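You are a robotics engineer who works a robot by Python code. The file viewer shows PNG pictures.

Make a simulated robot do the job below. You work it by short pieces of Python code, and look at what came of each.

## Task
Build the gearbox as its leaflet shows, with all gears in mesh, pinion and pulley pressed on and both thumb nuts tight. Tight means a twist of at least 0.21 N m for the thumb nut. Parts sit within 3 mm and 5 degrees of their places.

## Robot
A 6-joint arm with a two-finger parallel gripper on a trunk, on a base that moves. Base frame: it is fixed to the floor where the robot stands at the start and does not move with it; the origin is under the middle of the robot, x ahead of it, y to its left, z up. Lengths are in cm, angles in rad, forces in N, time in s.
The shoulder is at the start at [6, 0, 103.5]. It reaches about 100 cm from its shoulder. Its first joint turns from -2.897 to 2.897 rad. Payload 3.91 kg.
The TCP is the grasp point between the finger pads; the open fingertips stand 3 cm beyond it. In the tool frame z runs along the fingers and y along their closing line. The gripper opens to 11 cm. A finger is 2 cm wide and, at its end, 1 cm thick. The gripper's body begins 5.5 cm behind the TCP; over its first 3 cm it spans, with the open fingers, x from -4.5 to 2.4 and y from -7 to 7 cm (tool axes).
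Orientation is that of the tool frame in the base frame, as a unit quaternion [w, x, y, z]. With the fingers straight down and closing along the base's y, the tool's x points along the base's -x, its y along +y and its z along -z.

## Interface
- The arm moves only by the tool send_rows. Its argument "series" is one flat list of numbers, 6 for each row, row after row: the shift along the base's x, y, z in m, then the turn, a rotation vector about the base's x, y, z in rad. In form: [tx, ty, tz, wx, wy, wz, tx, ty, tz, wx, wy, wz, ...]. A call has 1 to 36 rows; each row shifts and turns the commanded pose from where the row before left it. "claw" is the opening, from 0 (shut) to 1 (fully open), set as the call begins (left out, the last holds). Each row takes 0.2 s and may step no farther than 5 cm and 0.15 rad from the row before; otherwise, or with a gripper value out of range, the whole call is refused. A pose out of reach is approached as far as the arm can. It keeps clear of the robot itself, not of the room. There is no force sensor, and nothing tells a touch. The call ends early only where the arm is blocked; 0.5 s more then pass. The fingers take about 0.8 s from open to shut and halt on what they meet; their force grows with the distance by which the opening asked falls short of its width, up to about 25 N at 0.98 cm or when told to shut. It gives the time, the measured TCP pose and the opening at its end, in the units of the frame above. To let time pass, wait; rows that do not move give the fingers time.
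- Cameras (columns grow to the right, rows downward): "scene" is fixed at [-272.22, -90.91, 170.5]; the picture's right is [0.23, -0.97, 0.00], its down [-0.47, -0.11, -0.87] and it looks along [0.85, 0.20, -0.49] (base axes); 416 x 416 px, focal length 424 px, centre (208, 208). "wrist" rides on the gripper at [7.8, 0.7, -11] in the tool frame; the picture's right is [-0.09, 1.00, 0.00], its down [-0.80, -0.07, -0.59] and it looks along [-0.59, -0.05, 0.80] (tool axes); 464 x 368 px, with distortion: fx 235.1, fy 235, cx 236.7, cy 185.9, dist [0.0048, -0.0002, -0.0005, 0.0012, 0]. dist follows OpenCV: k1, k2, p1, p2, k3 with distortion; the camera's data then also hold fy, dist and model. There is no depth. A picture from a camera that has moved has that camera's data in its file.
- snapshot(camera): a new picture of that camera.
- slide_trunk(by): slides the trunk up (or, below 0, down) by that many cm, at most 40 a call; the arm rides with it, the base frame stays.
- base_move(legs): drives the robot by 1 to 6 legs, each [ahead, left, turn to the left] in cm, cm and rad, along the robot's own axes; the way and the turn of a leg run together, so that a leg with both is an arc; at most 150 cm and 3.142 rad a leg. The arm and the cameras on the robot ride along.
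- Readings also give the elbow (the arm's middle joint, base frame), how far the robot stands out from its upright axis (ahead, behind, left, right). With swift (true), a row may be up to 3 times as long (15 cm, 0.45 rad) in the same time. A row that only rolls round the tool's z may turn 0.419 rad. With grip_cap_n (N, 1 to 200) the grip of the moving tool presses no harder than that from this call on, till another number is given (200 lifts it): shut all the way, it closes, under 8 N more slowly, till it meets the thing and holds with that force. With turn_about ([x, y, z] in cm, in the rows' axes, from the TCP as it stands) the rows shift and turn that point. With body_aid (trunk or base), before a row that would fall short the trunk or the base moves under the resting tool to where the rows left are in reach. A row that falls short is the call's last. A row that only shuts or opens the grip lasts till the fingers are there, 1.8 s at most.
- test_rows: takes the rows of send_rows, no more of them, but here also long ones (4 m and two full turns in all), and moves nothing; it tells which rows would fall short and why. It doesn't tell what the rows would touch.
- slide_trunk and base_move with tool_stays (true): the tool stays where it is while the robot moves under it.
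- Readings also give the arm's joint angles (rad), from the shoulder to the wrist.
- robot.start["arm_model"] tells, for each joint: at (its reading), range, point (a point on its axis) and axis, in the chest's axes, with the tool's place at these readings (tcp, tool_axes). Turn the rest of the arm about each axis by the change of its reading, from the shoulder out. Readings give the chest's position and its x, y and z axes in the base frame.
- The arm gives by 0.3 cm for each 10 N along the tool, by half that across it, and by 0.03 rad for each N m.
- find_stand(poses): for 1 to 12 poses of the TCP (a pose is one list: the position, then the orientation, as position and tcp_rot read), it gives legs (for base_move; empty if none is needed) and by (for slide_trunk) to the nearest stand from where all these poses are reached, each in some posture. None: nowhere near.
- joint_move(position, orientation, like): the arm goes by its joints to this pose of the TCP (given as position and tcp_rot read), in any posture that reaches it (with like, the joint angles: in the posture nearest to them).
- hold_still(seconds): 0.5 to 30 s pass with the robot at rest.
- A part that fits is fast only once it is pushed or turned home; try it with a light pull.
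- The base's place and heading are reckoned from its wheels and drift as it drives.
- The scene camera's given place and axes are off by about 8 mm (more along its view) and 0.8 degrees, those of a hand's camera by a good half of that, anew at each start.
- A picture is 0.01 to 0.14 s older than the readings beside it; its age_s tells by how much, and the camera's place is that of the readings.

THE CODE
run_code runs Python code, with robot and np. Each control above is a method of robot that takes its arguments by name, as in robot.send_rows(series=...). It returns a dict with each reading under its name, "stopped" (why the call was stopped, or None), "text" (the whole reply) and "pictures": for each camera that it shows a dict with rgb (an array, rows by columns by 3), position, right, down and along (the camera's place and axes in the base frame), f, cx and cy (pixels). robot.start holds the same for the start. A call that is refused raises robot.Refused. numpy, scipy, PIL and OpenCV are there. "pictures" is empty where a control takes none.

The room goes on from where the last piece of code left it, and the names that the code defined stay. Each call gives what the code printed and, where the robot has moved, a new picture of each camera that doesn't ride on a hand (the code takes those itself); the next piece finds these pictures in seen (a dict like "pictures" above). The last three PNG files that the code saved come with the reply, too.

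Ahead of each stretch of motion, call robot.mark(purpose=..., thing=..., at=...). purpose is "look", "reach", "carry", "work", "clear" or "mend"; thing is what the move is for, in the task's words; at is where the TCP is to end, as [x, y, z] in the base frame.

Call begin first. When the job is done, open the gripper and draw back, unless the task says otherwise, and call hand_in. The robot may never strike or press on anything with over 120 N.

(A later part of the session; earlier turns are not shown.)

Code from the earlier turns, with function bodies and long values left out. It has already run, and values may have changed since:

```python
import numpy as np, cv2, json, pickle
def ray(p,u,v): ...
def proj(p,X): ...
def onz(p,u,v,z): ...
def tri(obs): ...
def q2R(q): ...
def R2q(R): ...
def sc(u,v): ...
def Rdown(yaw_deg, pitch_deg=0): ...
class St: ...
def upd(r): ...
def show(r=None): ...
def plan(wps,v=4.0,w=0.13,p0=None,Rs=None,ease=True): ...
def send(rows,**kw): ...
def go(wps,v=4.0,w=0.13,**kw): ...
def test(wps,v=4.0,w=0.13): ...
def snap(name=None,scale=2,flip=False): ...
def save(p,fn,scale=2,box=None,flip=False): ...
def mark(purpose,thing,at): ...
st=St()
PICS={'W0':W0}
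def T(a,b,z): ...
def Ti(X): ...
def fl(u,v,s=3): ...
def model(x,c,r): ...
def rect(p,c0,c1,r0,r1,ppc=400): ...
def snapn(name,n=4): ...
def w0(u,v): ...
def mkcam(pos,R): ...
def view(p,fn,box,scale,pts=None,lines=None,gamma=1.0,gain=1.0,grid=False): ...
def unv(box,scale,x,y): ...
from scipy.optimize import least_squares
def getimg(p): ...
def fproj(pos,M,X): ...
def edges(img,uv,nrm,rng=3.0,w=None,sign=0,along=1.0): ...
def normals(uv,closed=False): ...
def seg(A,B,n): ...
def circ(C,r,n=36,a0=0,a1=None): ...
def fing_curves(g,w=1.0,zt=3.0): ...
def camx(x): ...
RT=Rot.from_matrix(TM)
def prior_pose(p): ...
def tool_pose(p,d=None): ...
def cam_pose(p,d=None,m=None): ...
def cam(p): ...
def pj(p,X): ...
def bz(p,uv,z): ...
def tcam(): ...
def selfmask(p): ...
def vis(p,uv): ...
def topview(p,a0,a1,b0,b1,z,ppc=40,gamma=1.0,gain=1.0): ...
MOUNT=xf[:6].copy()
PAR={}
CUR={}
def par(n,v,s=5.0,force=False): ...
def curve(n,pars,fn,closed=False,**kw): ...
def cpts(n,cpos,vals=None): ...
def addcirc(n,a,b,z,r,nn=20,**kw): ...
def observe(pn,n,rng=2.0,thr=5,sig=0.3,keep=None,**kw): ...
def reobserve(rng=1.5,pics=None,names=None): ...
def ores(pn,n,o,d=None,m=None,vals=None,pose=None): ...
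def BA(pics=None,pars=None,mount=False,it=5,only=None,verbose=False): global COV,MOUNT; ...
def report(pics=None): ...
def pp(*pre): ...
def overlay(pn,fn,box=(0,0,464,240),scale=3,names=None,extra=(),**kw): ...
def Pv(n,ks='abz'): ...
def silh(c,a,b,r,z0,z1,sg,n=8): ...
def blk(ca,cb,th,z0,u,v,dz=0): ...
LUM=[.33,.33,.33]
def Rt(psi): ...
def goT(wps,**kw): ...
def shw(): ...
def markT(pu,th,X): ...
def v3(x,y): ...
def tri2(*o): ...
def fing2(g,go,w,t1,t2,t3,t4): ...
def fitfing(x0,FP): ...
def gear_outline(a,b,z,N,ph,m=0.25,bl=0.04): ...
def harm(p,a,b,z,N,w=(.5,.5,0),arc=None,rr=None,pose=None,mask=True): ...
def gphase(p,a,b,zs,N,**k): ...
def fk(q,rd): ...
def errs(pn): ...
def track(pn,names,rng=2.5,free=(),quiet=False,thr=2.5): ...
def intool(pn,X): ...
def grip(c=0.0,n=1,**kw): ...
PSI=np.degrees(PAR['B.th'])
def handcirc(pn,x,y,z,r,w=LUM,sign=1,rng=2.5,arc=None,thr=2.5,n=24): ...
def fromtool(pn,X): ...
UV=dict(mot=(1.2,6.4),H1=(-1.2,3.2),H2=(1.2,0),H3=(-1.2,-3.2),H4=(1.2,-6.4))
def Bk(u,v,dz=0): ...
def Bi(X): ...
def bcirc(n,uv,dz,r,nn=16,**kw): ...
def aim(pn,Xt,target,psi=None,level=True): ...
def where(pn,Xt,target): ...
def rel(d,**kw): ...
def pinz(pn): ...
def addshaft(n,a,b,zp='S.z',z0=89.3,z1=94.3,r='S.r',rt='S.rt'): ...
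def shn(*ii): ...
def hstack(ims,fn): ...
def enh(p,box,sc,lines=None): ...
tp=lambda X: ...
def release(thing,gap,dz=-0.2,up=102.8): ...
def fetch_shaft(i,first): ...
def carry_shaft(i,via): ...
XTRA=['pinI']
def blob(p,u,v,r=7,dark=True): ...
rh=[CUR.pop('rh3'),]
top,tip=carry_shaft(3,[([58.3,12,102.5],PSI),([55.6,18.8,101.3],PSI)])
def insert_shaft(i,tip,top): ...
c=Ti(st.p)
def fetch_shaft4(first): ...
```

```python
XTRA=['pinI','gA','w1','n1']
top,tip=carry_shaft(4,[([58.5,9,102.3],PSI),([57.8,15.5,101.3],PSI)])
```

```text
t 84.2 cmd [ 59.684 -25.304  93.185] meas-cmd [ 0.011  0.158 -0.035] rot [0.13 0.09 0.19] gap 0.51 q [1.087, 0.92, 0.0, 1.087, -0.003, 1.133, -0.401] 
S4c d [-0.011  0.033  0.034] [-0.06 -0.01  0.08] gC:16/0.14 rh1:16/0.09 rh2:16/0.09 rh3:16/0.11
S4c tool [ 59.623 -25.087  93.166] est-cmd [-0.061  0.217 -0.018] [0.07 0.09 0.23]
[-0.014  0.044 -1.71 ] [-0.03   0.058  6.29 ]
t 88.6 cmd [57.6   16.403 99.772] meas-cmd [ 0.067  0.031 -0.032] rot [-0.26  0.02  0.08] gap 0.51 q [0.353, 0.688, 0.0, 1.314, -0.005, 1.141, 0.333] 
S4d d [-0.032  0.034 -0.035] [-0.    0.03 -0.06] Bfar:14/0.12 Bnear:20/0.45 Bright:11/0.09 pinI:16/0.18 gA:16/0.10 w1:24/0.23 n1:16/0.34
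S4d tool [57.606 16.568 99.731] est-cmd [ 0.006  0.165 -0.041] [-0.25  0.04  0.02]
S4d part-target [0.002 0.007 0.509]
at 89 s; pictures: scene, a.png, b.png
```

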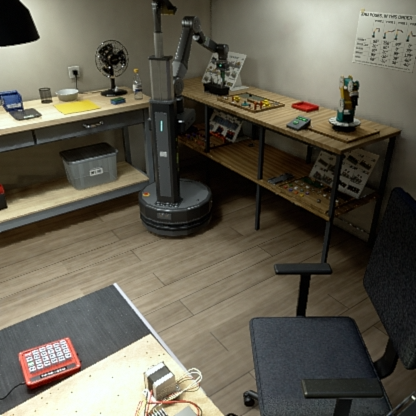

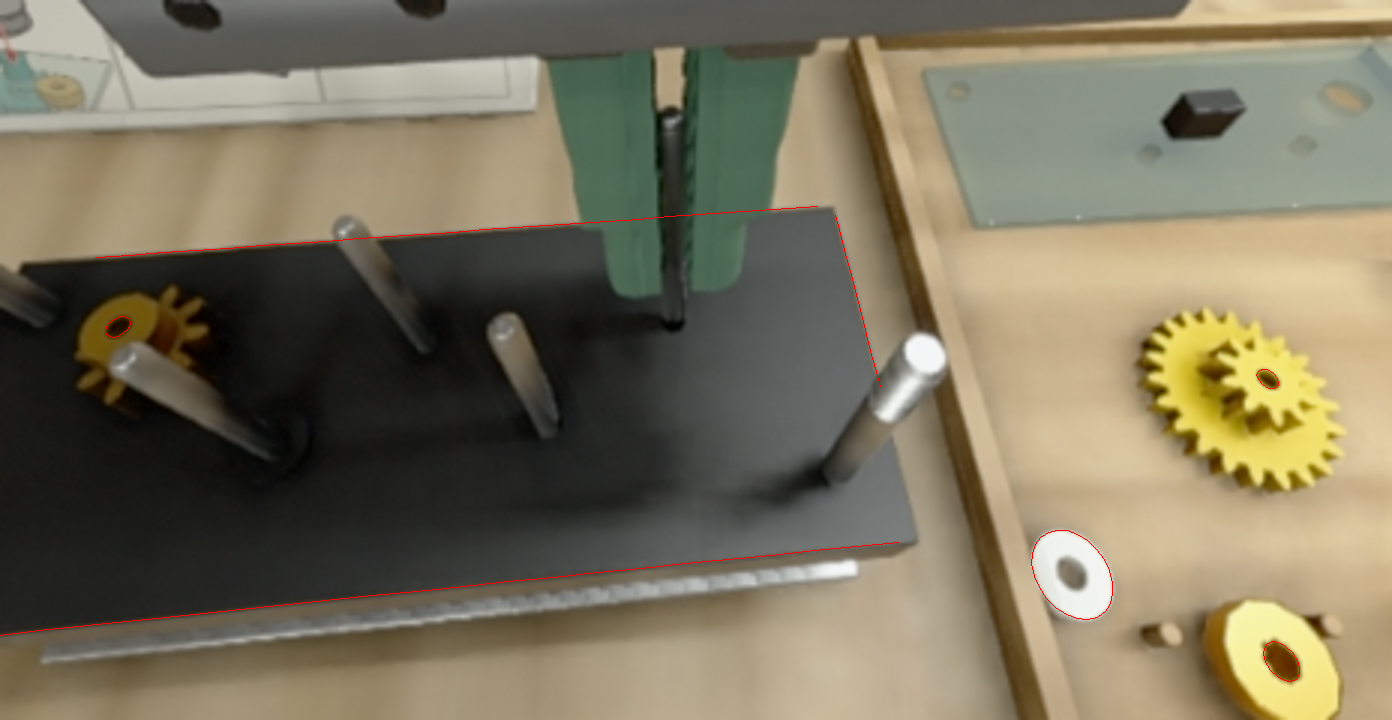

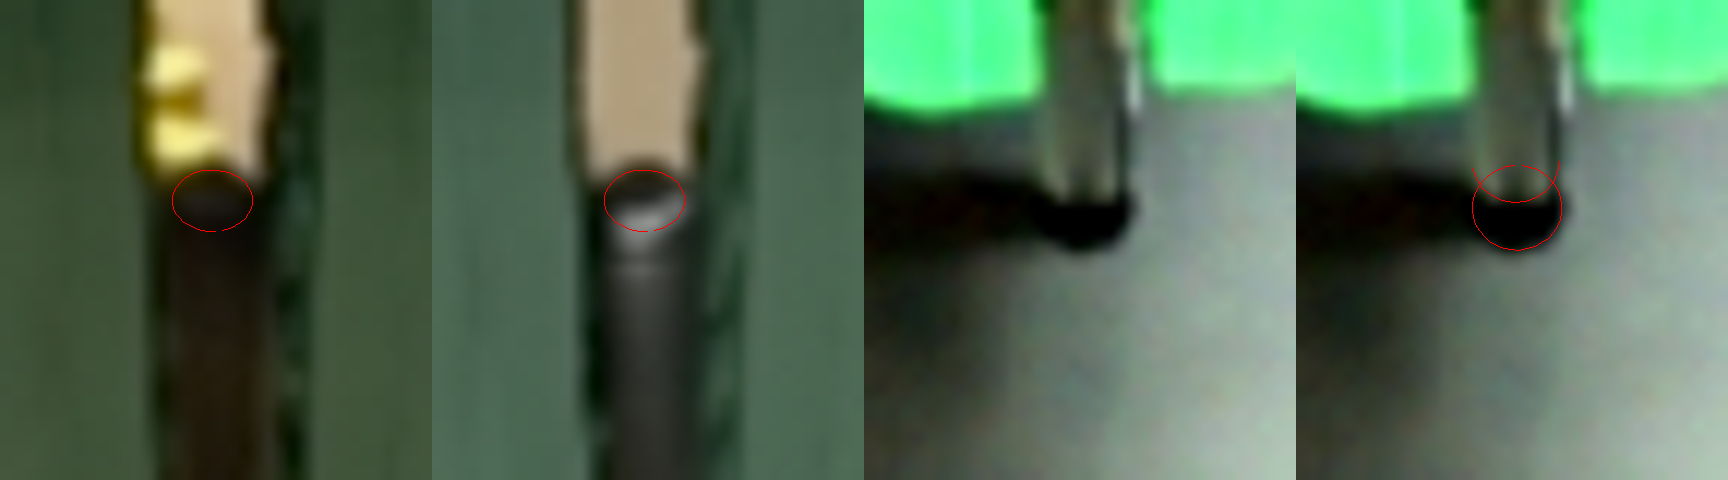

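```python
insert_shaft(4,tip,top)
# studs
par('ST.r',0.4,0.05);par('ST.z',100.25,0.3);par('ST.rt',0.3,0.1)
for n,uv in(('stL',(2.8,10)),('stR',(-2.8,-10))):
    Q=Bk(*uv);print(n,Q);addshaft(n,Q[0],Q[1],'ST.z',94,99.8,'ST.r','ST.rt')
def shafts_in():
    pass
par('I.z',98.78,0.2)
for i in(1,2,3,4):
    Q=Bk(*UV[f'H{i}']);addshaft(f'i{i}',Q[0],Q[1],'I.z',96.5,98.4)
overlay('S4d','a.png',(120,20,464,200),4,names=[f'{n}{k}' for n in('stL','stR','i1','i2','i3') for k in 'LRT'],gamma=0.8)
overlay('S3d','b.png',(80,90,464,240),4,names=[f'{n}{k}' for n in('stL','stR','i1','i2') for k in 'LRT'],gamma=0.8)
overlay('S4g','c.png',(80,30,464,240),4,names=[f'{n}{k}' for n in('stL','stR','i1','i2','i3') for k in 'LRT'],gamma=0.8)
```

```text
S4e part-target [-0.001 -0.004  0.211]
t 90.1 cmd [57.6   16.4   98.622] meas-cmd [-0.049  0.185  0.178] rot [-0.21 -0.08  0.08] gap 0.51 q [0.353, 0.7, 0.0, 1.328, -0.003, 1.114, 0.333] 
S4f part-target [-0.04   0.001 -0.558]
t 91.1 cmd [57.6  16.4  96.83] meas-cmd [-0.125  0.212  0.28 ] rot [-0.11 -0.04  0.08] gap 0.51 q [0.353, 0.721, 0.0, 1.344, -0.005, 1.075, 0.333] 
S4g part-target [-0.034  0.    -2.151]
stL [58.845 32.966 92.932]
stR [53.715 12.84  92.932]
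at 91 s; pictures: scene, a.png, b.png, c.png
```

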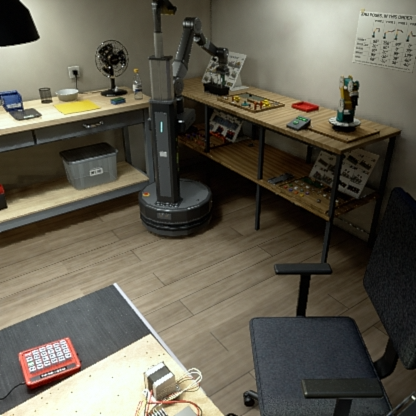

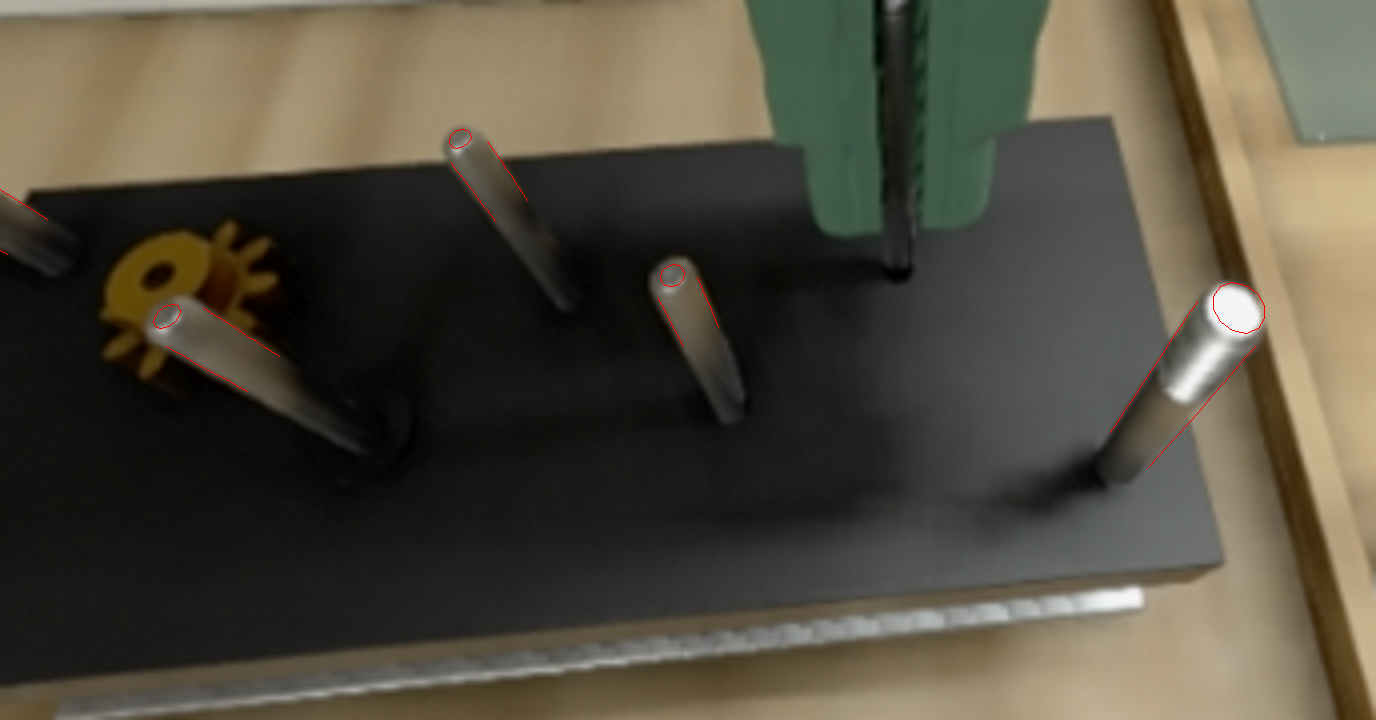

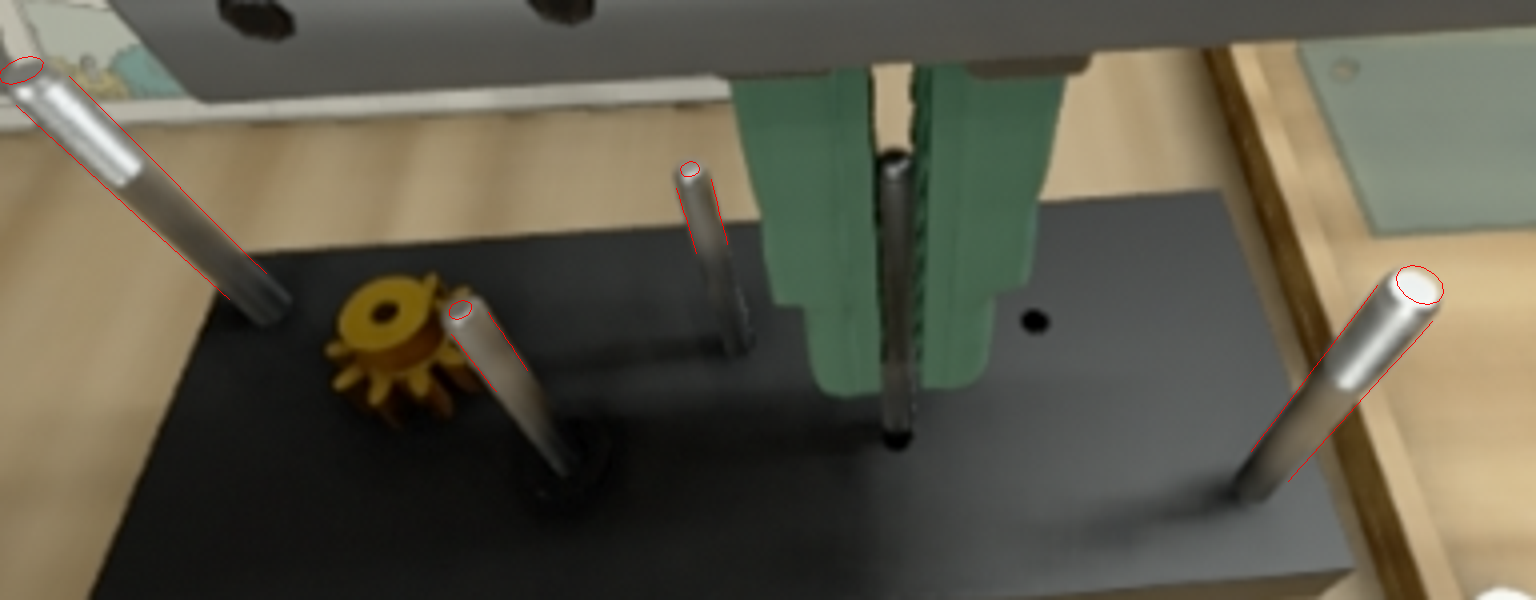

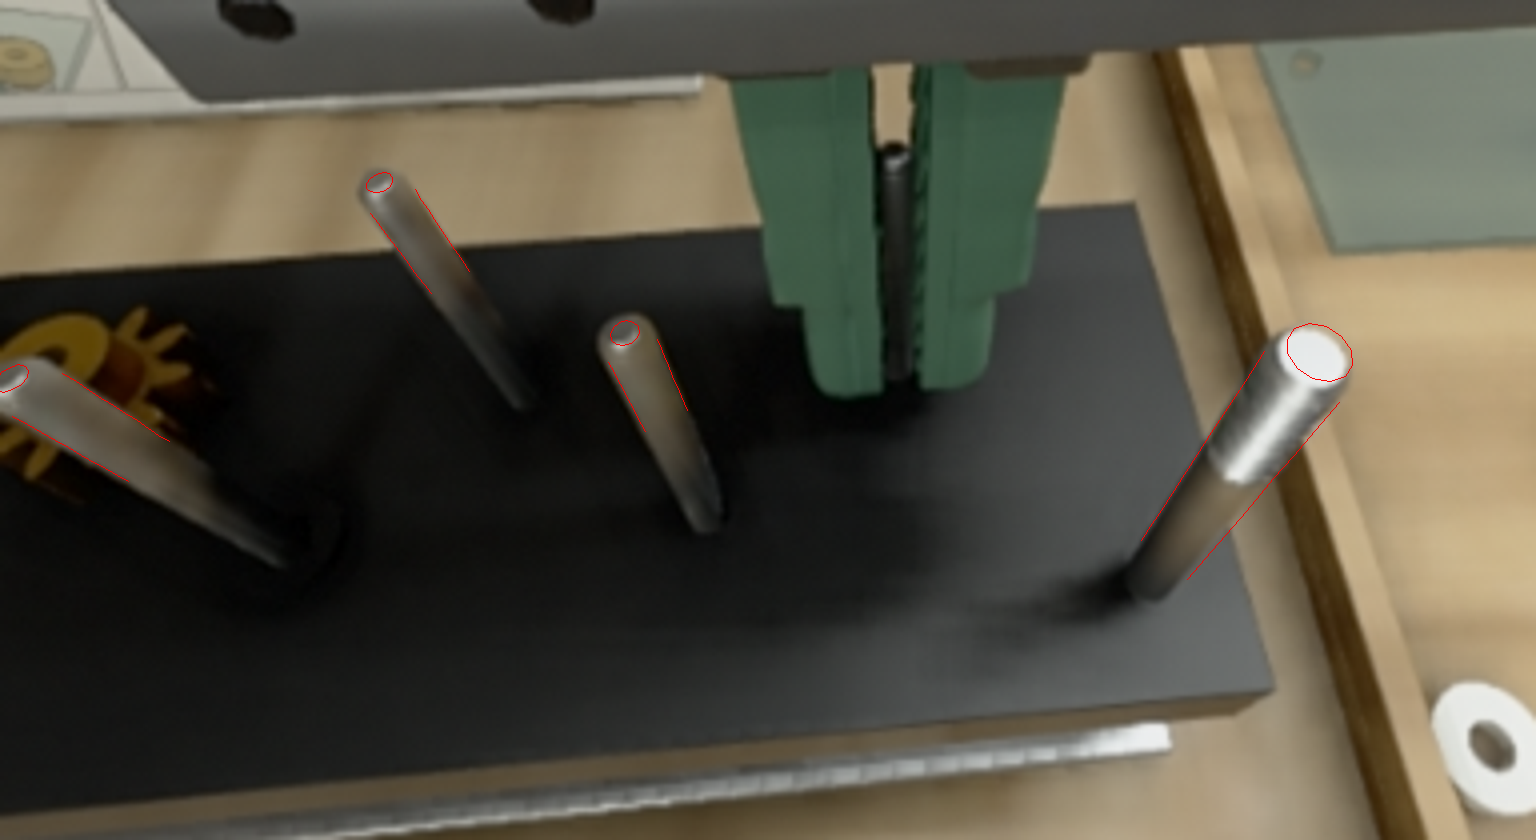

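```python
import time
for pn in['B1','P4','P5','P11','S1d','S1g','S2d','S2g','S3d','S3g','S4d','S4g']:
    for n in['stL','stR']:
        for k in 'LR': observe(pn,n+k,2,thr=4,sig=0.6)
    observe(pn,'stRT',2,thr=6,sig=0.4)
    for i in range(1,5):
        ok={'P11':i<=2}.get(pn,pn[0]=='S' and i<int(pn[1]))
        if ok:
            for k in 'LR': observe(pn,f'i{i}{k}',1.5,thr=4,sig=0.5)
t0=time.time()
BA(mount=True,it=3);reobserve(1.5);BA(mount=True,it=3);print(time.time()-t0)
pp('B','G','H','st','ST','i','I','S.','pin','gA','red','blue','white','teal','w','n');print(MOUNT,COV['mount'])
for n in['stL','stR','i1','i2','i3']: print(n,Bi(Pv(n,'ab')))
report(['S4d','S3d','S2d','S4g'])
FL=PAR['S.z']-8.0
def cyl(n,r,z0=None):
    C=Pv(n);return [circ(C,r),circ([C[0],C[1],FL if z0 is None else z0],r)]
overlay('T1','a.png',(20,45,150,145),8,names=[],extra=cyl('blue',0.8)+cyl('white',0.8))
overlay('P1','b.png',(90,0,170,60),10,names=[],extra=cyl('red',0.8))
```

```text
23.55395197868347
B.ca=56.294(0.025)  B.cb=22.922(0.015)  B.th=0.024(0.001)  B.z0=92.925(0.044)  B.hl=11.495(0.005)  B.hw=4.470(0.002)  H.r=0.303(0.001)  H1.r=0.391(0.003)  gA.a=56.399(0.025)  gA.b=-2.145(0.017)  gA.z=88.858(0.046)  gA.r=0.310(0.002)  w1.a=51.715(0.025)  w1.b=5.391(0.018)  w1.z=87.368(0.048)  w1.r=1.105(0.004)  n1.a=49.384(0.025)  n1.b=1.140(0.019)  n1.z=88.231(0.048)  n1.r=0.435(0.004)  n2.a=51.735(0.026)  n2.b=-8.928(0.019)  n2.z=88.236(0.051)  n2.r=0.438(0.004)  red.a=49.991(0.027)  red.b=-5.421(0.018)  red.z=90.437(0.052)  red.r=0.320(0.003)  pin.a=59.192(0.030)  pin.b=-9.599(0.025)  pin.z=88.945(0.064)  pin.r=0.245(0.005)  teal.a=51.296(0.028)  teal.b=-17.987(0.025)  teal.z=90.171(0.053)  teal.r=0.307(0.004)  blue.a=49.653(0.032)  blue.b=-24.682(0.042)  blue.z=89.370(0.065)  blue.r=0.290(0.009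)  w2.a=47.417(0.029)  w2.b=-8.838(0.021)  w2.z=87.354(0.055)  w2.r=1.107(0.004)  G.ca=56.280(0.025)  G.cb=22.927(0.014)  H2.dz=0.000(0.000)  H3.dz=-0.000(0.000)  H4.dz=-0.000(0.000)  H1.dz=0.338(0.011)  white.a=51.797(0.031)  white.b=-27.771(0.032)  white.z=88.246(0.057)  white.r=0.313(0.003)  S.r=0.294(0.001)  S.z=94.896(0.046)  S.rt=0.167(0.002)  pinI.dz=2.196(0.006)  pinI.r=0.259(0.002)  ST.r=0.373(0.003)  ST.z=100.156(0.048)  ST.rt=0.303(0.003)  stL.a=58.888(0.035)  stL.b=33.033(0.023)  stR.a=53.707(0.025)  stR.b=12.888(0.021)  I.z=98.780(0.200)  i1.a=54.982(0.026)  i1.b=26.083(0.016)  i2.a=57.448(0.027)  i2.b=22.951(0.015)  i3.a=54.839(0.082)  i3.b=19.542(0.044)  i4.a=57.630(5.000)  i4.b=16.533(5.000)
[-0.032 -0.14   0.163  0.003 -0.002 -0.   ] [0.022 0.009 0.042 0.    0.001 0.001]
stL [ 2.846 10.041]
stR [-2.809 -9.976]
i1 [-1.223  3.185]
i2 [ 1.168 -0.004]
i3 [-1.521 -3.351]
S4d d [-0.044  0.049 -0.016] [-0.02 -0.02 -0.06] Bfar:14/0.09 Bnear:20/0.42 Bright:11/0.10 pinI:16/0.10 gA:16/0.10 w1:24/0.16 n1:16/0.23 stRL:9/0.13 stRR:8/0.78 stRT:12/0.20 i1L:10/0.27 i1R:10/0.54 i2L:10/0.12 i2R:10/0.30 i3L:10/0.05 i3R:10/0.20
S3d d [-0.013 -0.037 -0.024] [-0.02  0.   -0.  ] H4:6/0.09 Bfar:13/0.08 Bnear:24/0.23 Bleft:12/0.06 Bright:11/0.11 pinI:16/0.10 stLL:8/0.67 stLR:5/0.41 stRL:10/0.41 stRR:10/0.36 stRT:12/0.13 i1L:10/0.40 i1R:10/0.23 i2L:10/0.39
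S2d d [-0.051 -0.028 -0.06 ] [-0.01  0.06 -0.01] H3:16/0.15 H4:16/0.13 Bfar:15/0.08 Bnear:24/0.38 Bleft:12/0.09 Bright:12/0.38 pinI:16/0.12 stLL:9/0.75 stLR:10/0.32 stRL:10/0.17 stRR:9/0.32 stRT:12/0.16 i1L:10/0.45 i1R:10/0.24
S4g d [ 0.024 -0.045 -0.027] [-0.08 -0.05 -0.02] Bfar:14/0.14 Bnear:18/0.52 Bright:12/0.14 pinI:9/0.39 gA:16/0.12 w1:24/0.28 n1:12/0.35 stRL:10/0.24 stRR:9/0.64 stRT:12/0.14 i1L:9/0.28 i1R:10/0.59 i2L:9/0.14 i2R:9/0.21 i3L:10/0.06 i3R:10/0.17
at 91 s; pictures: a.png, b.png
```

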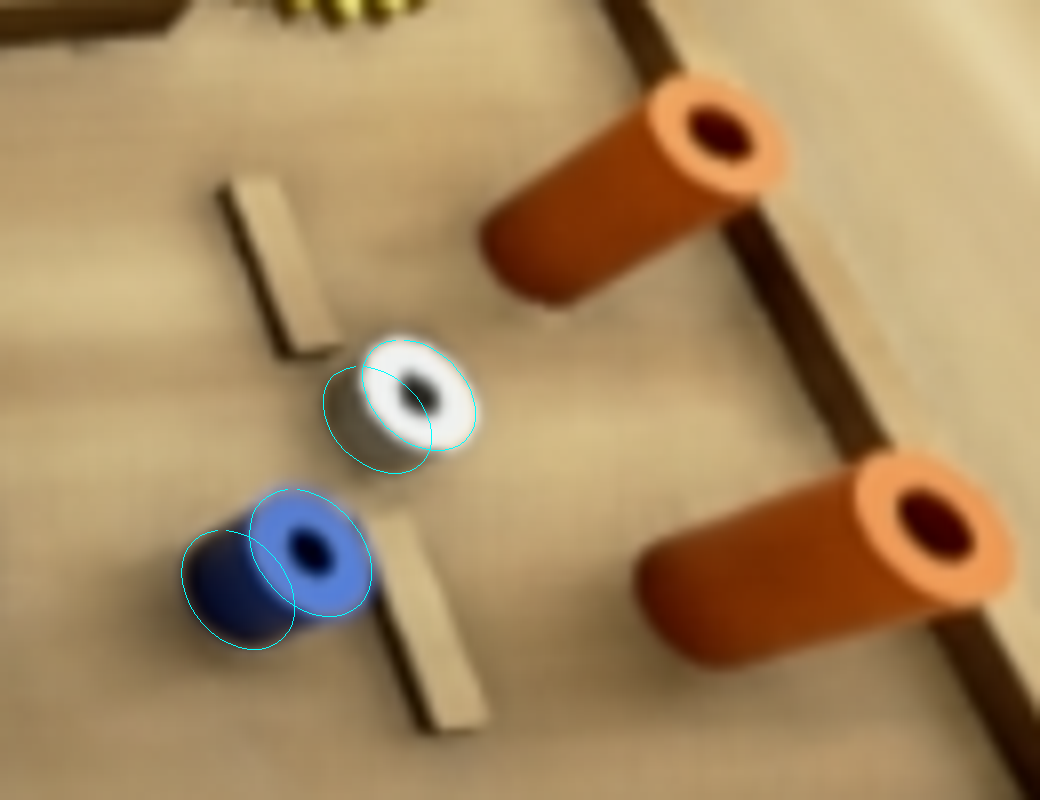

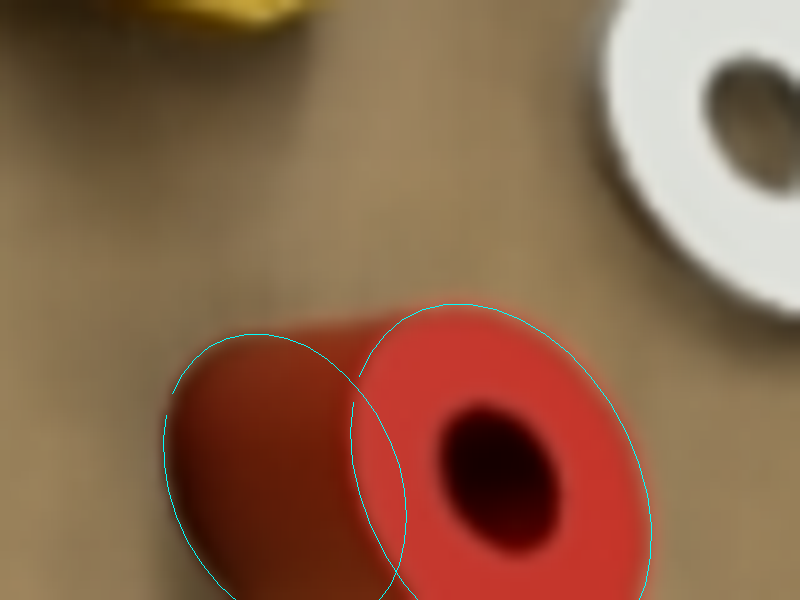

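```python
for i in(1,2,3,4):
    Q=Bk(*UV[f'H{i}']);par(f'i{i}.a',Q[0],0.01,force=True);par(f'i{i}.b',Q[1],0.01,force=True)
CUR['rh4']=None;CUR.pop('rh4');addcirc('rh4','s4.a','s4.b','rh.z','rh.r',16,w=LUM,sign=1)
TRAY=['gA','gB','gC','white','teal','n1','n2','blue','red','w1','w2','rh1','rh2','rh3','rh4']
CNT={}
def look(tag,names,free=(),quiet=True,rng=2.5):
    CNT[tag]=CNT.get(tag,0)+1;pn=f'{tag}{CNT[tag]}';snapn(pn);track(pn,names,rng=rng,free=free,quiet=quiet);return pn
def fetch(n,thing,z,via,psi=None,hover=4.5,off=(0,0),claw=None,free=True):
    psi=PSI if psi is None else psi
    C=Pv(n,'ab')+off;markT('reach',thing,[C[0],C[1],z]);kw={} if claw is None else dict(claw=claw/11)
    goT(via+[([C[0]+0.07,C[1]-0.1,z+hover],psi,3.0)],**kw);shw()
    pn=look(n+'_',TRAY,free=[n+'.a',n+'.b'] if free else (),quiet=False);C=Pv(n,'ab')+off
    overlay(pn,'b.png')
    return pn
def descend(n,pn,z,psi=None,off=(0,0),v=2.3):
    psi=PSI if psi is None else psi
    P,R=aim(pn,[0,0,0],[*(Pv(n,'ab')+off),z],psi);goT([(P,R)],v=v);shw()
    pn=look(n+'_',TRAY,quiet=False);print('in tool',intool(pn,Pv(n)));overlay(pn,'a.png');return pn
release('shaft 4',2.6,dz=0);c=Ti(st.p)
pn=fetch('red','red spacer',91.7,[([c[0],c[1],102.3],PSI,2.6),([57.5,11,103.3],PSI),([53,0,100],PSI)])
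pn=descend('red',pn,91.7)
```

```text
t 94.8 cmd [50.061 -5.521 96.2  ] meas-cmd [0.011 0.221 0.12 ] rot [-0.11 -0.04  0.08] gap 2.59 q [0.768, 0.586, 0.0, 1.614, -0.003, 0.937, -0.082] 
red_1 d [ 0.02  -0.042 -0.065] [-0.01  0.08  0.02] teal:16/0.13 n1:16/0.22 n2:7/0.20 blue:10/0.15 red:16/0.07 w1:24/0.20 w2:24/0.18 rh2:16/0.23 rh3:16/0.28 rh4:16/0.18
red_1 tool [50.024 -5.357 96.236] est-cmd [-0.038  0.164  0.036] [-0.1  -0.01  0.06]
t 95.7 cmd [50.03  -5.585 91.664] meas-cmd [-0.087  0.161  0.086] rot [-0.25  0.06  0.14] gap 2.59 q [0.768, 0.667, 0.0, 1.651, -0.005, 0.822, -0.08] 
red_2 d [-0.013  0.034 -0.053] [-0.05 -0.   -0.02] teal:16/0.14 n1:16/0.28 red:14/0.11 w1:24/0.16 w2:24/0.11
red_2 tool [49.922 -5.388 91.698] est-cmd [-0.108  0.197  0.033] [-0.28 -0.02  0.13]
in tool [-0.07  -0.031  1.26 ]
at 96 s; pictures: scene, b.png, a.png
```

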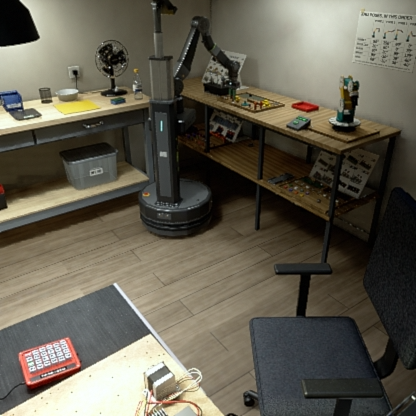

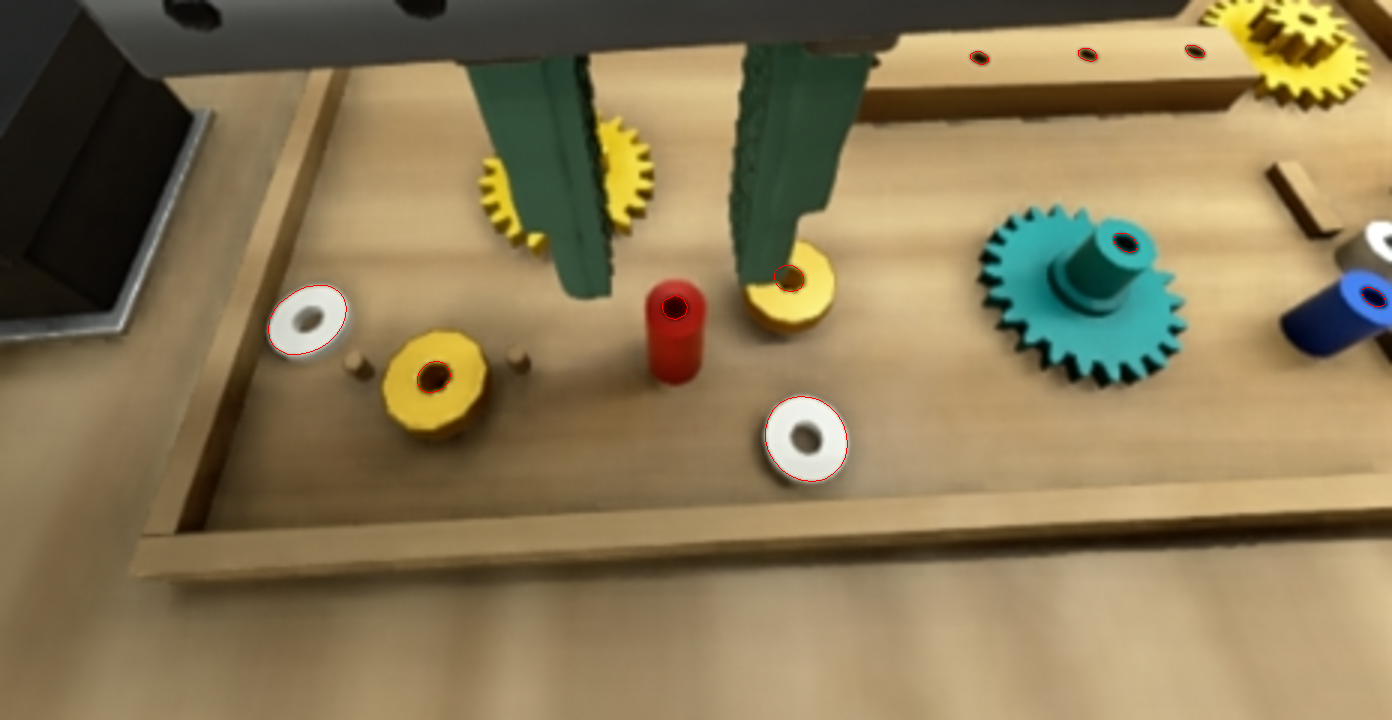

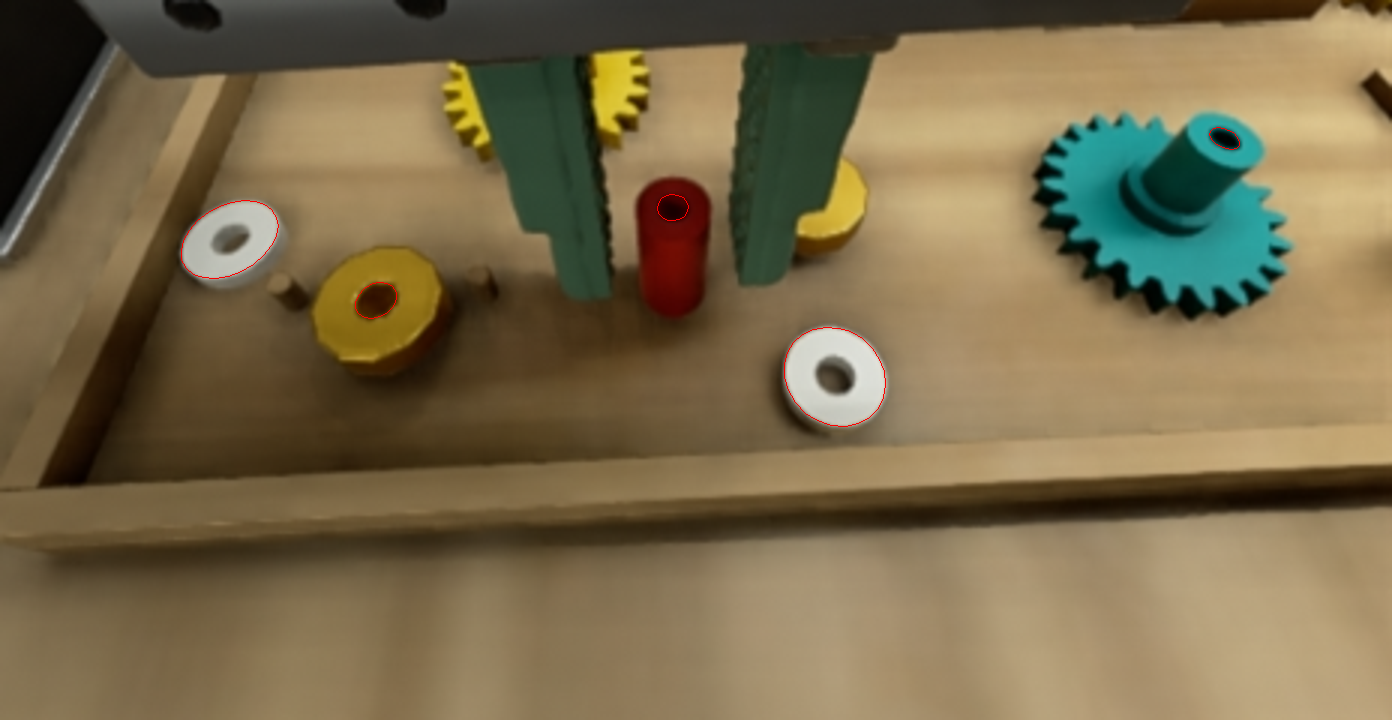

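```python
BLK=['Bfar','Bnear','Bleft','Bright','pinI','stRT','stRL','stRR','stLL','stLR']
def take(n,h,w=LUM,r=0.32,cap=None):
    kw={} if cap is None else dict(grip_cap_n=cap)
    grip(0,**kw)
    if n in TRAY: TRAY.remove(n)
    pn=look(n+'_',TRAY,quiet=False);X=intool(pn,Pv(n));top=handcirc(pn,X[0],0,X[2],r,w=w,thr=1.5)
    t,R=tool_pose(PICS[pn]);dn=R.inv().apply([0,0,-1]);bot=top+h*np.array([dn[0],0,1]);print('expected',X,'top',top,'bot',bot)
    return top,bot
def carry(n,thing,top,bot,tgt,via,zend,psi=None,w=LUM,r=0.32,gap=0.5,names=None):
    psi=PSI if psi is None else psi
    Rw=RT*Rt(psi);Pt=np.array(tgt)+[0,0,gap]-Rw.apply(bot);markT('carry',thing,[Pt[0],Pt[1],zend])
    goT(via+[(Pt+[0.03,-0.13,0],psi,2.0)]);shw()
    pn=look(n+'_',BLK+['gA','w1','n1'] if names is None else names,quiet=False);t2=handcirc(pn,*top,r,w=w,thr=1.5);print('shift in hand',t2-top)
    where(pn,bot,tgt);return pn
top,bot=take('red',3.55,w=[1,0,0])
c=Ti(st.p);tgt=Bk(*UV['H4'],5.85)
pn=carry('red','red spacer',top,bot,tgt,[([c[0],c[1],94],None,2.4),([52,-1,100],PSI),([57.2,9,105],PSI),([57.6,15,105],PSI)],97.7,w=[1,0,0])
overlay(pn,'a.png',gamma=0.7,extra=[circ(fromtool(pn,bot),0.8),circ(fromtool(pn,top),0.8),circ(tgt,0.17)])
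```

```text
t 96.4 cmd [50.03  -5.585 91.664] meas-cmd [-0.051  0.073  0.006] rot [ 0.05 -0.07  0.03] gap 1.53 q [0.77, 0.667, 0.0, 1.648, 0.002, 0.824, -0.087] 
red_3 d [-0.014  0.051  0.008] [-0.06  0.01  0.04] teal:16/0.15 n1:16/0.36 w1:24/0.16 w2:24/0.09
red_3 tool [49.988 -5.421 91.729] est-cmd [-0.042  0.164  0.065] [ 0.01 -0.09  0.11]
hand red_3 [0.046 0.001 0.237] 23 0.36
expected [-0.002 -0.002  1.292] top [0.046 0.001 1.292] bot [0.051 0.001 4.842]
t 98.8 cmd [ 57.712  16.427 104.116] meas-cmd [-0.097  0.252  0.004] rot [ 0.    0.   -0.03] gap 1.53 q [0.353, 0.635, 0.0, 1.262, 0.0, 1.241, 0.33] 
red_4 d [ 0.011 -0.005  0.029] [-0.03 -0.03  0.01] Bfar:17/0.12 Bnear:17/0.30 Bleft:10/0.08 Bright:12/0.31 pinI:16/0.21 stRT:12/0.24 stRL:8/0.15 stRR:5/0.48 stLL:7/0.33 stLR:9/0.27 gA:16/0.18 w1:24/0.18 n1:16/0.21
red_4 tool [ 57.595  16.651 104.153] est-cmd [-0.117  0.224  0.036] [ 0.   -0.09  0.01]
hand red_4 [0.017 0.019 0.262] 24 0.57
shift in hand [-0.028  0.018  0.   ]
red_4 part-target [-0.08   0.094  0.536]
at 99 s; pictures: scene, a.png
```

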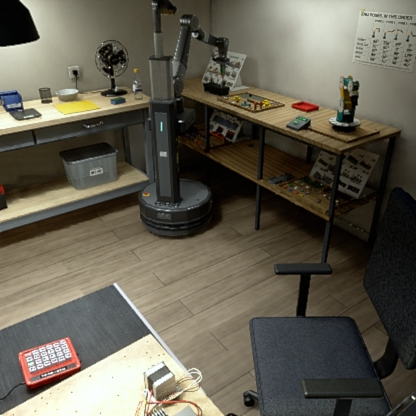

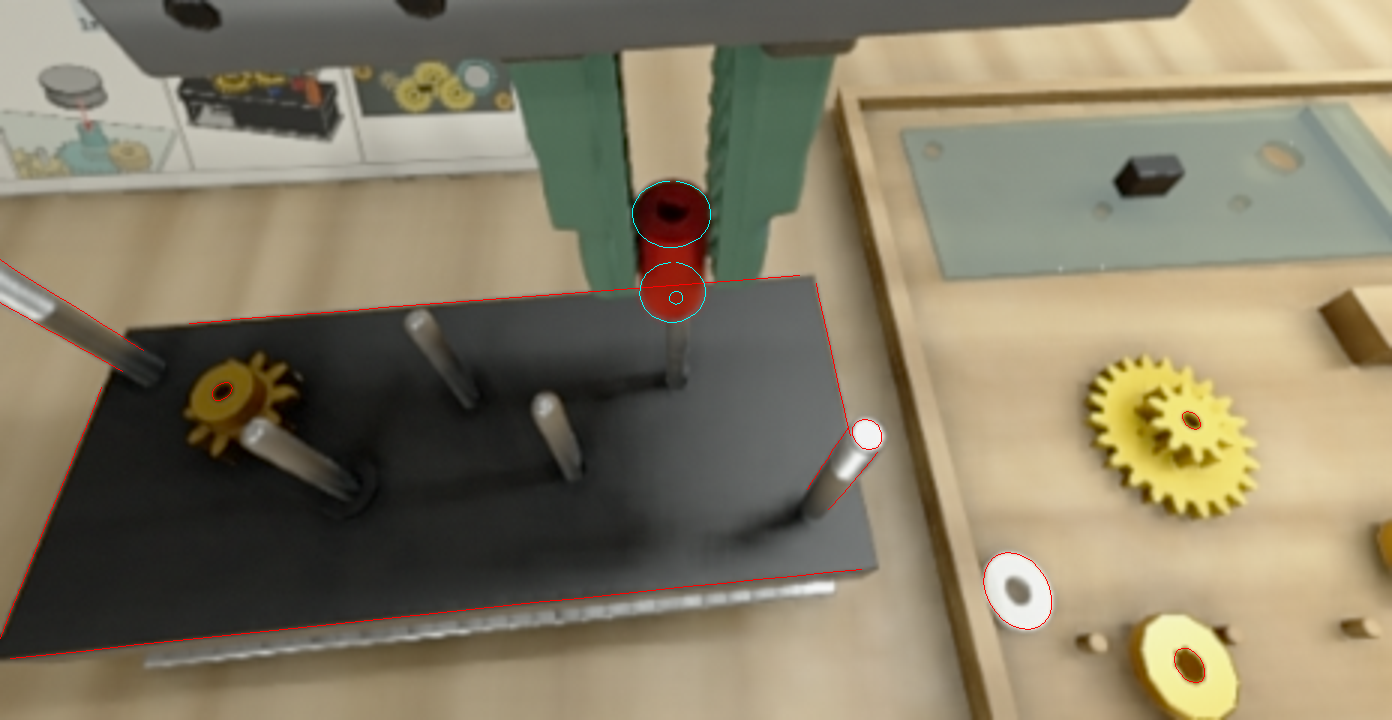

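```python
def handarc(pn,x,z,r,a0,a1,w=None,sign=0,y=0.0,rng=2.0,fity=False,n=14):
    p=PICS[pn];v=np.array([x,y],float)
    for g in(rng,1.2):
        f=lambda v:fproj(*tcam(),circ([v[0],v[1] if fity else y,z],r,n,np.radians(a0),np.radians(a1)))
        uv=f(v);nr=normals(uv);c=fproj(*tcam(),np.array([v[0],y,z]))
        if ((uv-c)*nr).sum()<0: nr=-nr
        e,m,_=edges(getimg(p),uv,nr,g,w=w,sign=sign,along=0);ok=m>2
        rs=lambda v:np.r_[((f(v)-e)*nr).sum(1)[ok],(v[1]-y)*0.01]
        v=least_squares(rs,v,loss='soft_l1',f_scale=0.3).x
    return np.round(np.r_[v,ok.sum(),rs(v).std()],3)
for q in['red_2','red_3','red_4']:
    print(q,handarc(q,0,1.292,0.8,130,230,fity=True),handarc(q,0,4.842,0.8,-55,55,w=[1,-1,0],fity=True))
hstack([view(PICS[q],None,(215,120,265,190),10,gamma=0.7,lines=[tp(circ([0,0,1.292],0.8)),tp(circ([0,0,1.292],0.32)),tp(circ([0.005,0,4.842],0.8))]) for q in['red_3','red_4']],'a.png')
```

```text
red_2 [-0.069 -0.036 14.     0.067] [-0.107  0.003 14.     0.263]
red_3 [-0.019 -0.01  14.     0.063] [-0.055  0.045 14.     0.201]
red_4 [-0.02  -0.01  14.     0.065] [-0.021  0.015 14.     0.065]
at 99 s; pictures: a.png
```

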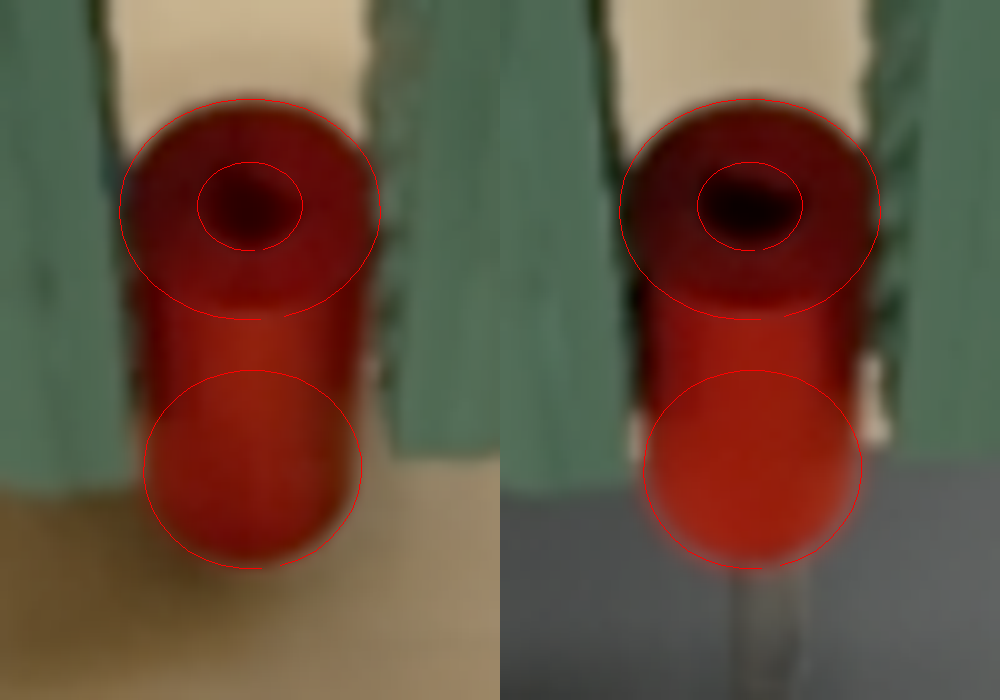

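```python
def thread(n,thing,pn,bot,tgt,depth,names=None,first=0.7,tol=0.1,v=1.4,over=0.12,stop_short=None,chk=None):
    names=BLK+['gA','w1','n1'] if names is None else names
    markT('work',thing,[tgt[0],tgt[1],tgt[2]-depth+bot[2]])
    P,R=aim(pn,bot,np.array(tgt)+[0,0,0.15]);goT([(P,R)],v=1)
    pn=look(n+'_',names);d=where(pn,bot,tgt)
    if np.hypot(d[0],d[1])>tol:
        rel([-d[0],-d[1],0.1-d[2]]);pn=look(n+'_',names);d=where(pn,bot,tgt)
        if np.hypot(d[0],d[1])>tol: print('off');return pn
    rel([-d[0],-d[1],-d[2]-first],v=0.3)
    pn=look(n+'_',names);d=where(pn,bot,tgt)
    if d[2]>-first+0.22: print('blocked');return pn
    if chk is not None and not chk(pn): print('shifted in hand');return pn
    dz=-depth-d[2]+(-over if stop_short is None else stop_short)
    c=Ti(st.p);goT([(c+[0,0,dz+0.5],None,v),(c+[0,0,dz],None,0.5)]);shw()
    pn=look(n+'_',names,quiet=False);d=where(pn,bot,np.array(tgt)-[0,0,depth]);return pn
top=np.array([-0.015,0,1.292]);bot=np.array([-0.012,0,4.842])
chk=lambda q:abs(handarc(q,top[0],top[2],0.8,130,230)[0]-top[0])<0.07
pn=thread('red','red spacer',pn,bot,tgt,5.85,chk=chk)
print(handarc(pn,top[0],top[2],0.8,130,230));overlay(pn,'a.png',gamma=0.7)
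```

```text
red_5 part-target [ 0.07  -0.001  0.234]
t 100.4 cmd [ 57.658  16.334 102.796] meas-cmd [-0.032  0.025  0.004] rot [ 0.    0.   -0.03] gap 1.53 q [0.358, 0.649, 0.0, 1.279, 0.0, 1.211, 0.326] 
red_6 part-target [ 0.003 -0.127 -0.755]
t 101.7 cmd [57.658 16.334 97.582] meas-cmd [-0.167  0.121  0.228] rot [ 0.27 -0.39  0.08] gap 1.53 q [0.356, 0.705, 0.0, 1.344, 0.002, 1.082, 0.326] 
red_7 d [-0.009 -0.031  0.071] [-0.06  0.01 -0.01] Bfar:12/0.12 Bnear:19/0.45 Bright:12/0.37 pinI:10/0.42 stRT:12/0.14 stRL:9/0.15 stRR:8/0.65 gA:16/0.11 w1:24/0.24 n1:16/0.32
red_7 tool [57.514 16.481 97.805] est-cmd [-0.144  0.146  0.223] [ 0.19 -0.44  0.07]
red_7 part-target [-0.067 -0.06   0.038]
[-0.059  0.    10.     0.501]
at 102 s; pictures: scene, a.png
```

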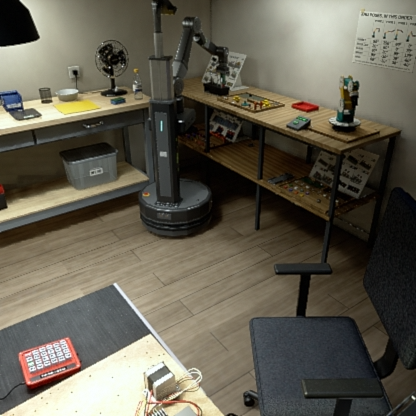

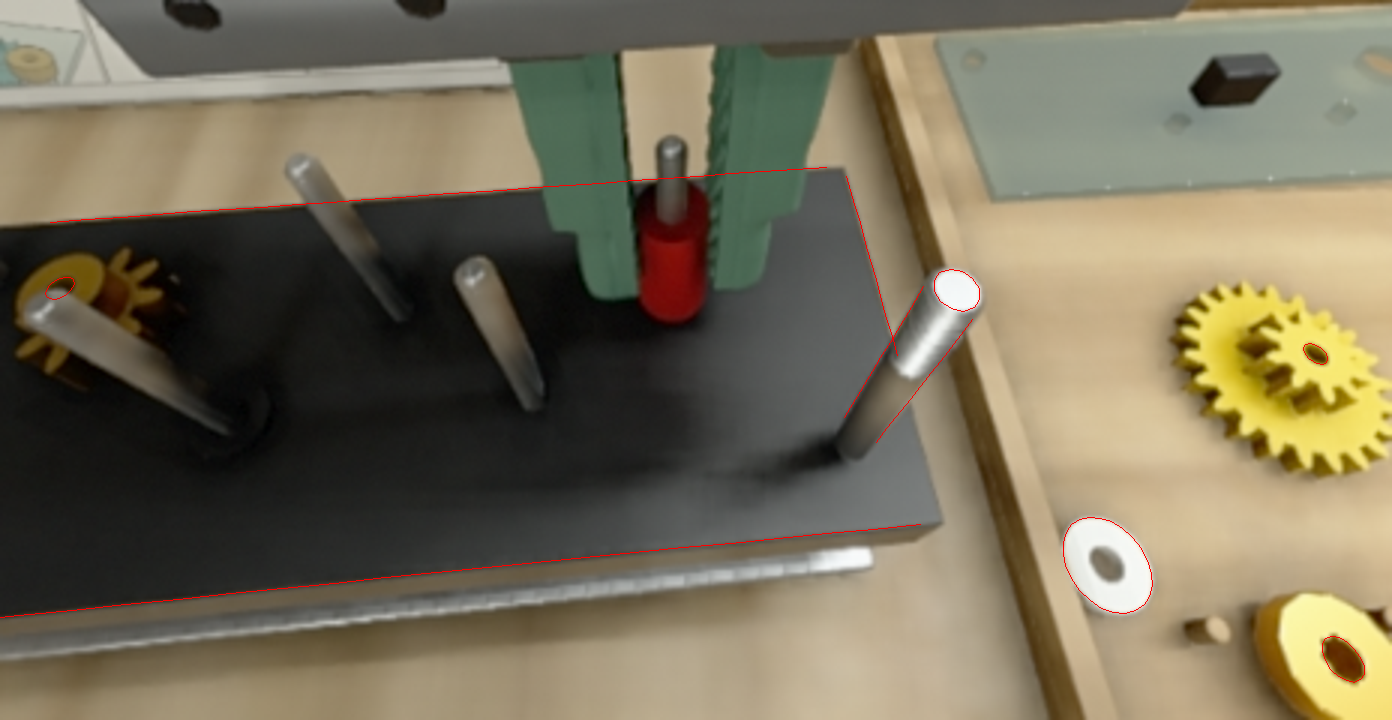

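```python
release('red spacer',2.5,dz=0);c=Ti(st.p)
pn=fetch('blue','blue spacer',91.0,[([c[0],c[1],102.3],PSI,2.6),([57.3,11,103.3],PSI),([50.8,-19,99],PSI)])
pn=descend('blue',pn,91.0)
```

```text
t 106.4 cmd [ 49.723 -24.782  95.5  ] meas-cmd [-0.154  0.124 -0.02 ] rot [-0.11 -0.04 -0.03] gap 2.48 q [1.15, 0.719, 0.0, 1.4, -0.003, 1.019, -0.466] 
blue_1 d [ 0.009 -0.017 -0.063] [-0.05  0.    0.07] teal:16/0.08 n2:16/0.24 blue:16/0.37 w2:18/0.08
blue_1 tool [ 49.551 -24.669  95.481] est-cmd [-0.173  0.113 -0.019] [-0.16 -0.05  0.09]
t 107.3 cmd [ 49.828 -24.791  91.019] meas-cmd [-0.094  0.064 -0.009] rot [-0.12 -0.16  0.06] gap 2.48 q [1.148, 0.789, 0.0, 1.428, -0.003, 0.922, -0.463] 
blue_2 d [-0.007  0.041 -0.019] [0.   0.   0.01] teal:16/0.16 blue:16/0.60
blue_2 tool [ 49.656 -24.586  91.044] est-cmd [-0.171  0.206  0.026] [-0.22 -0.09  0.12]
in tool [ 0.005 -0.091  1.674]
at 107 s; pictures: scene, b.png, a.png
```

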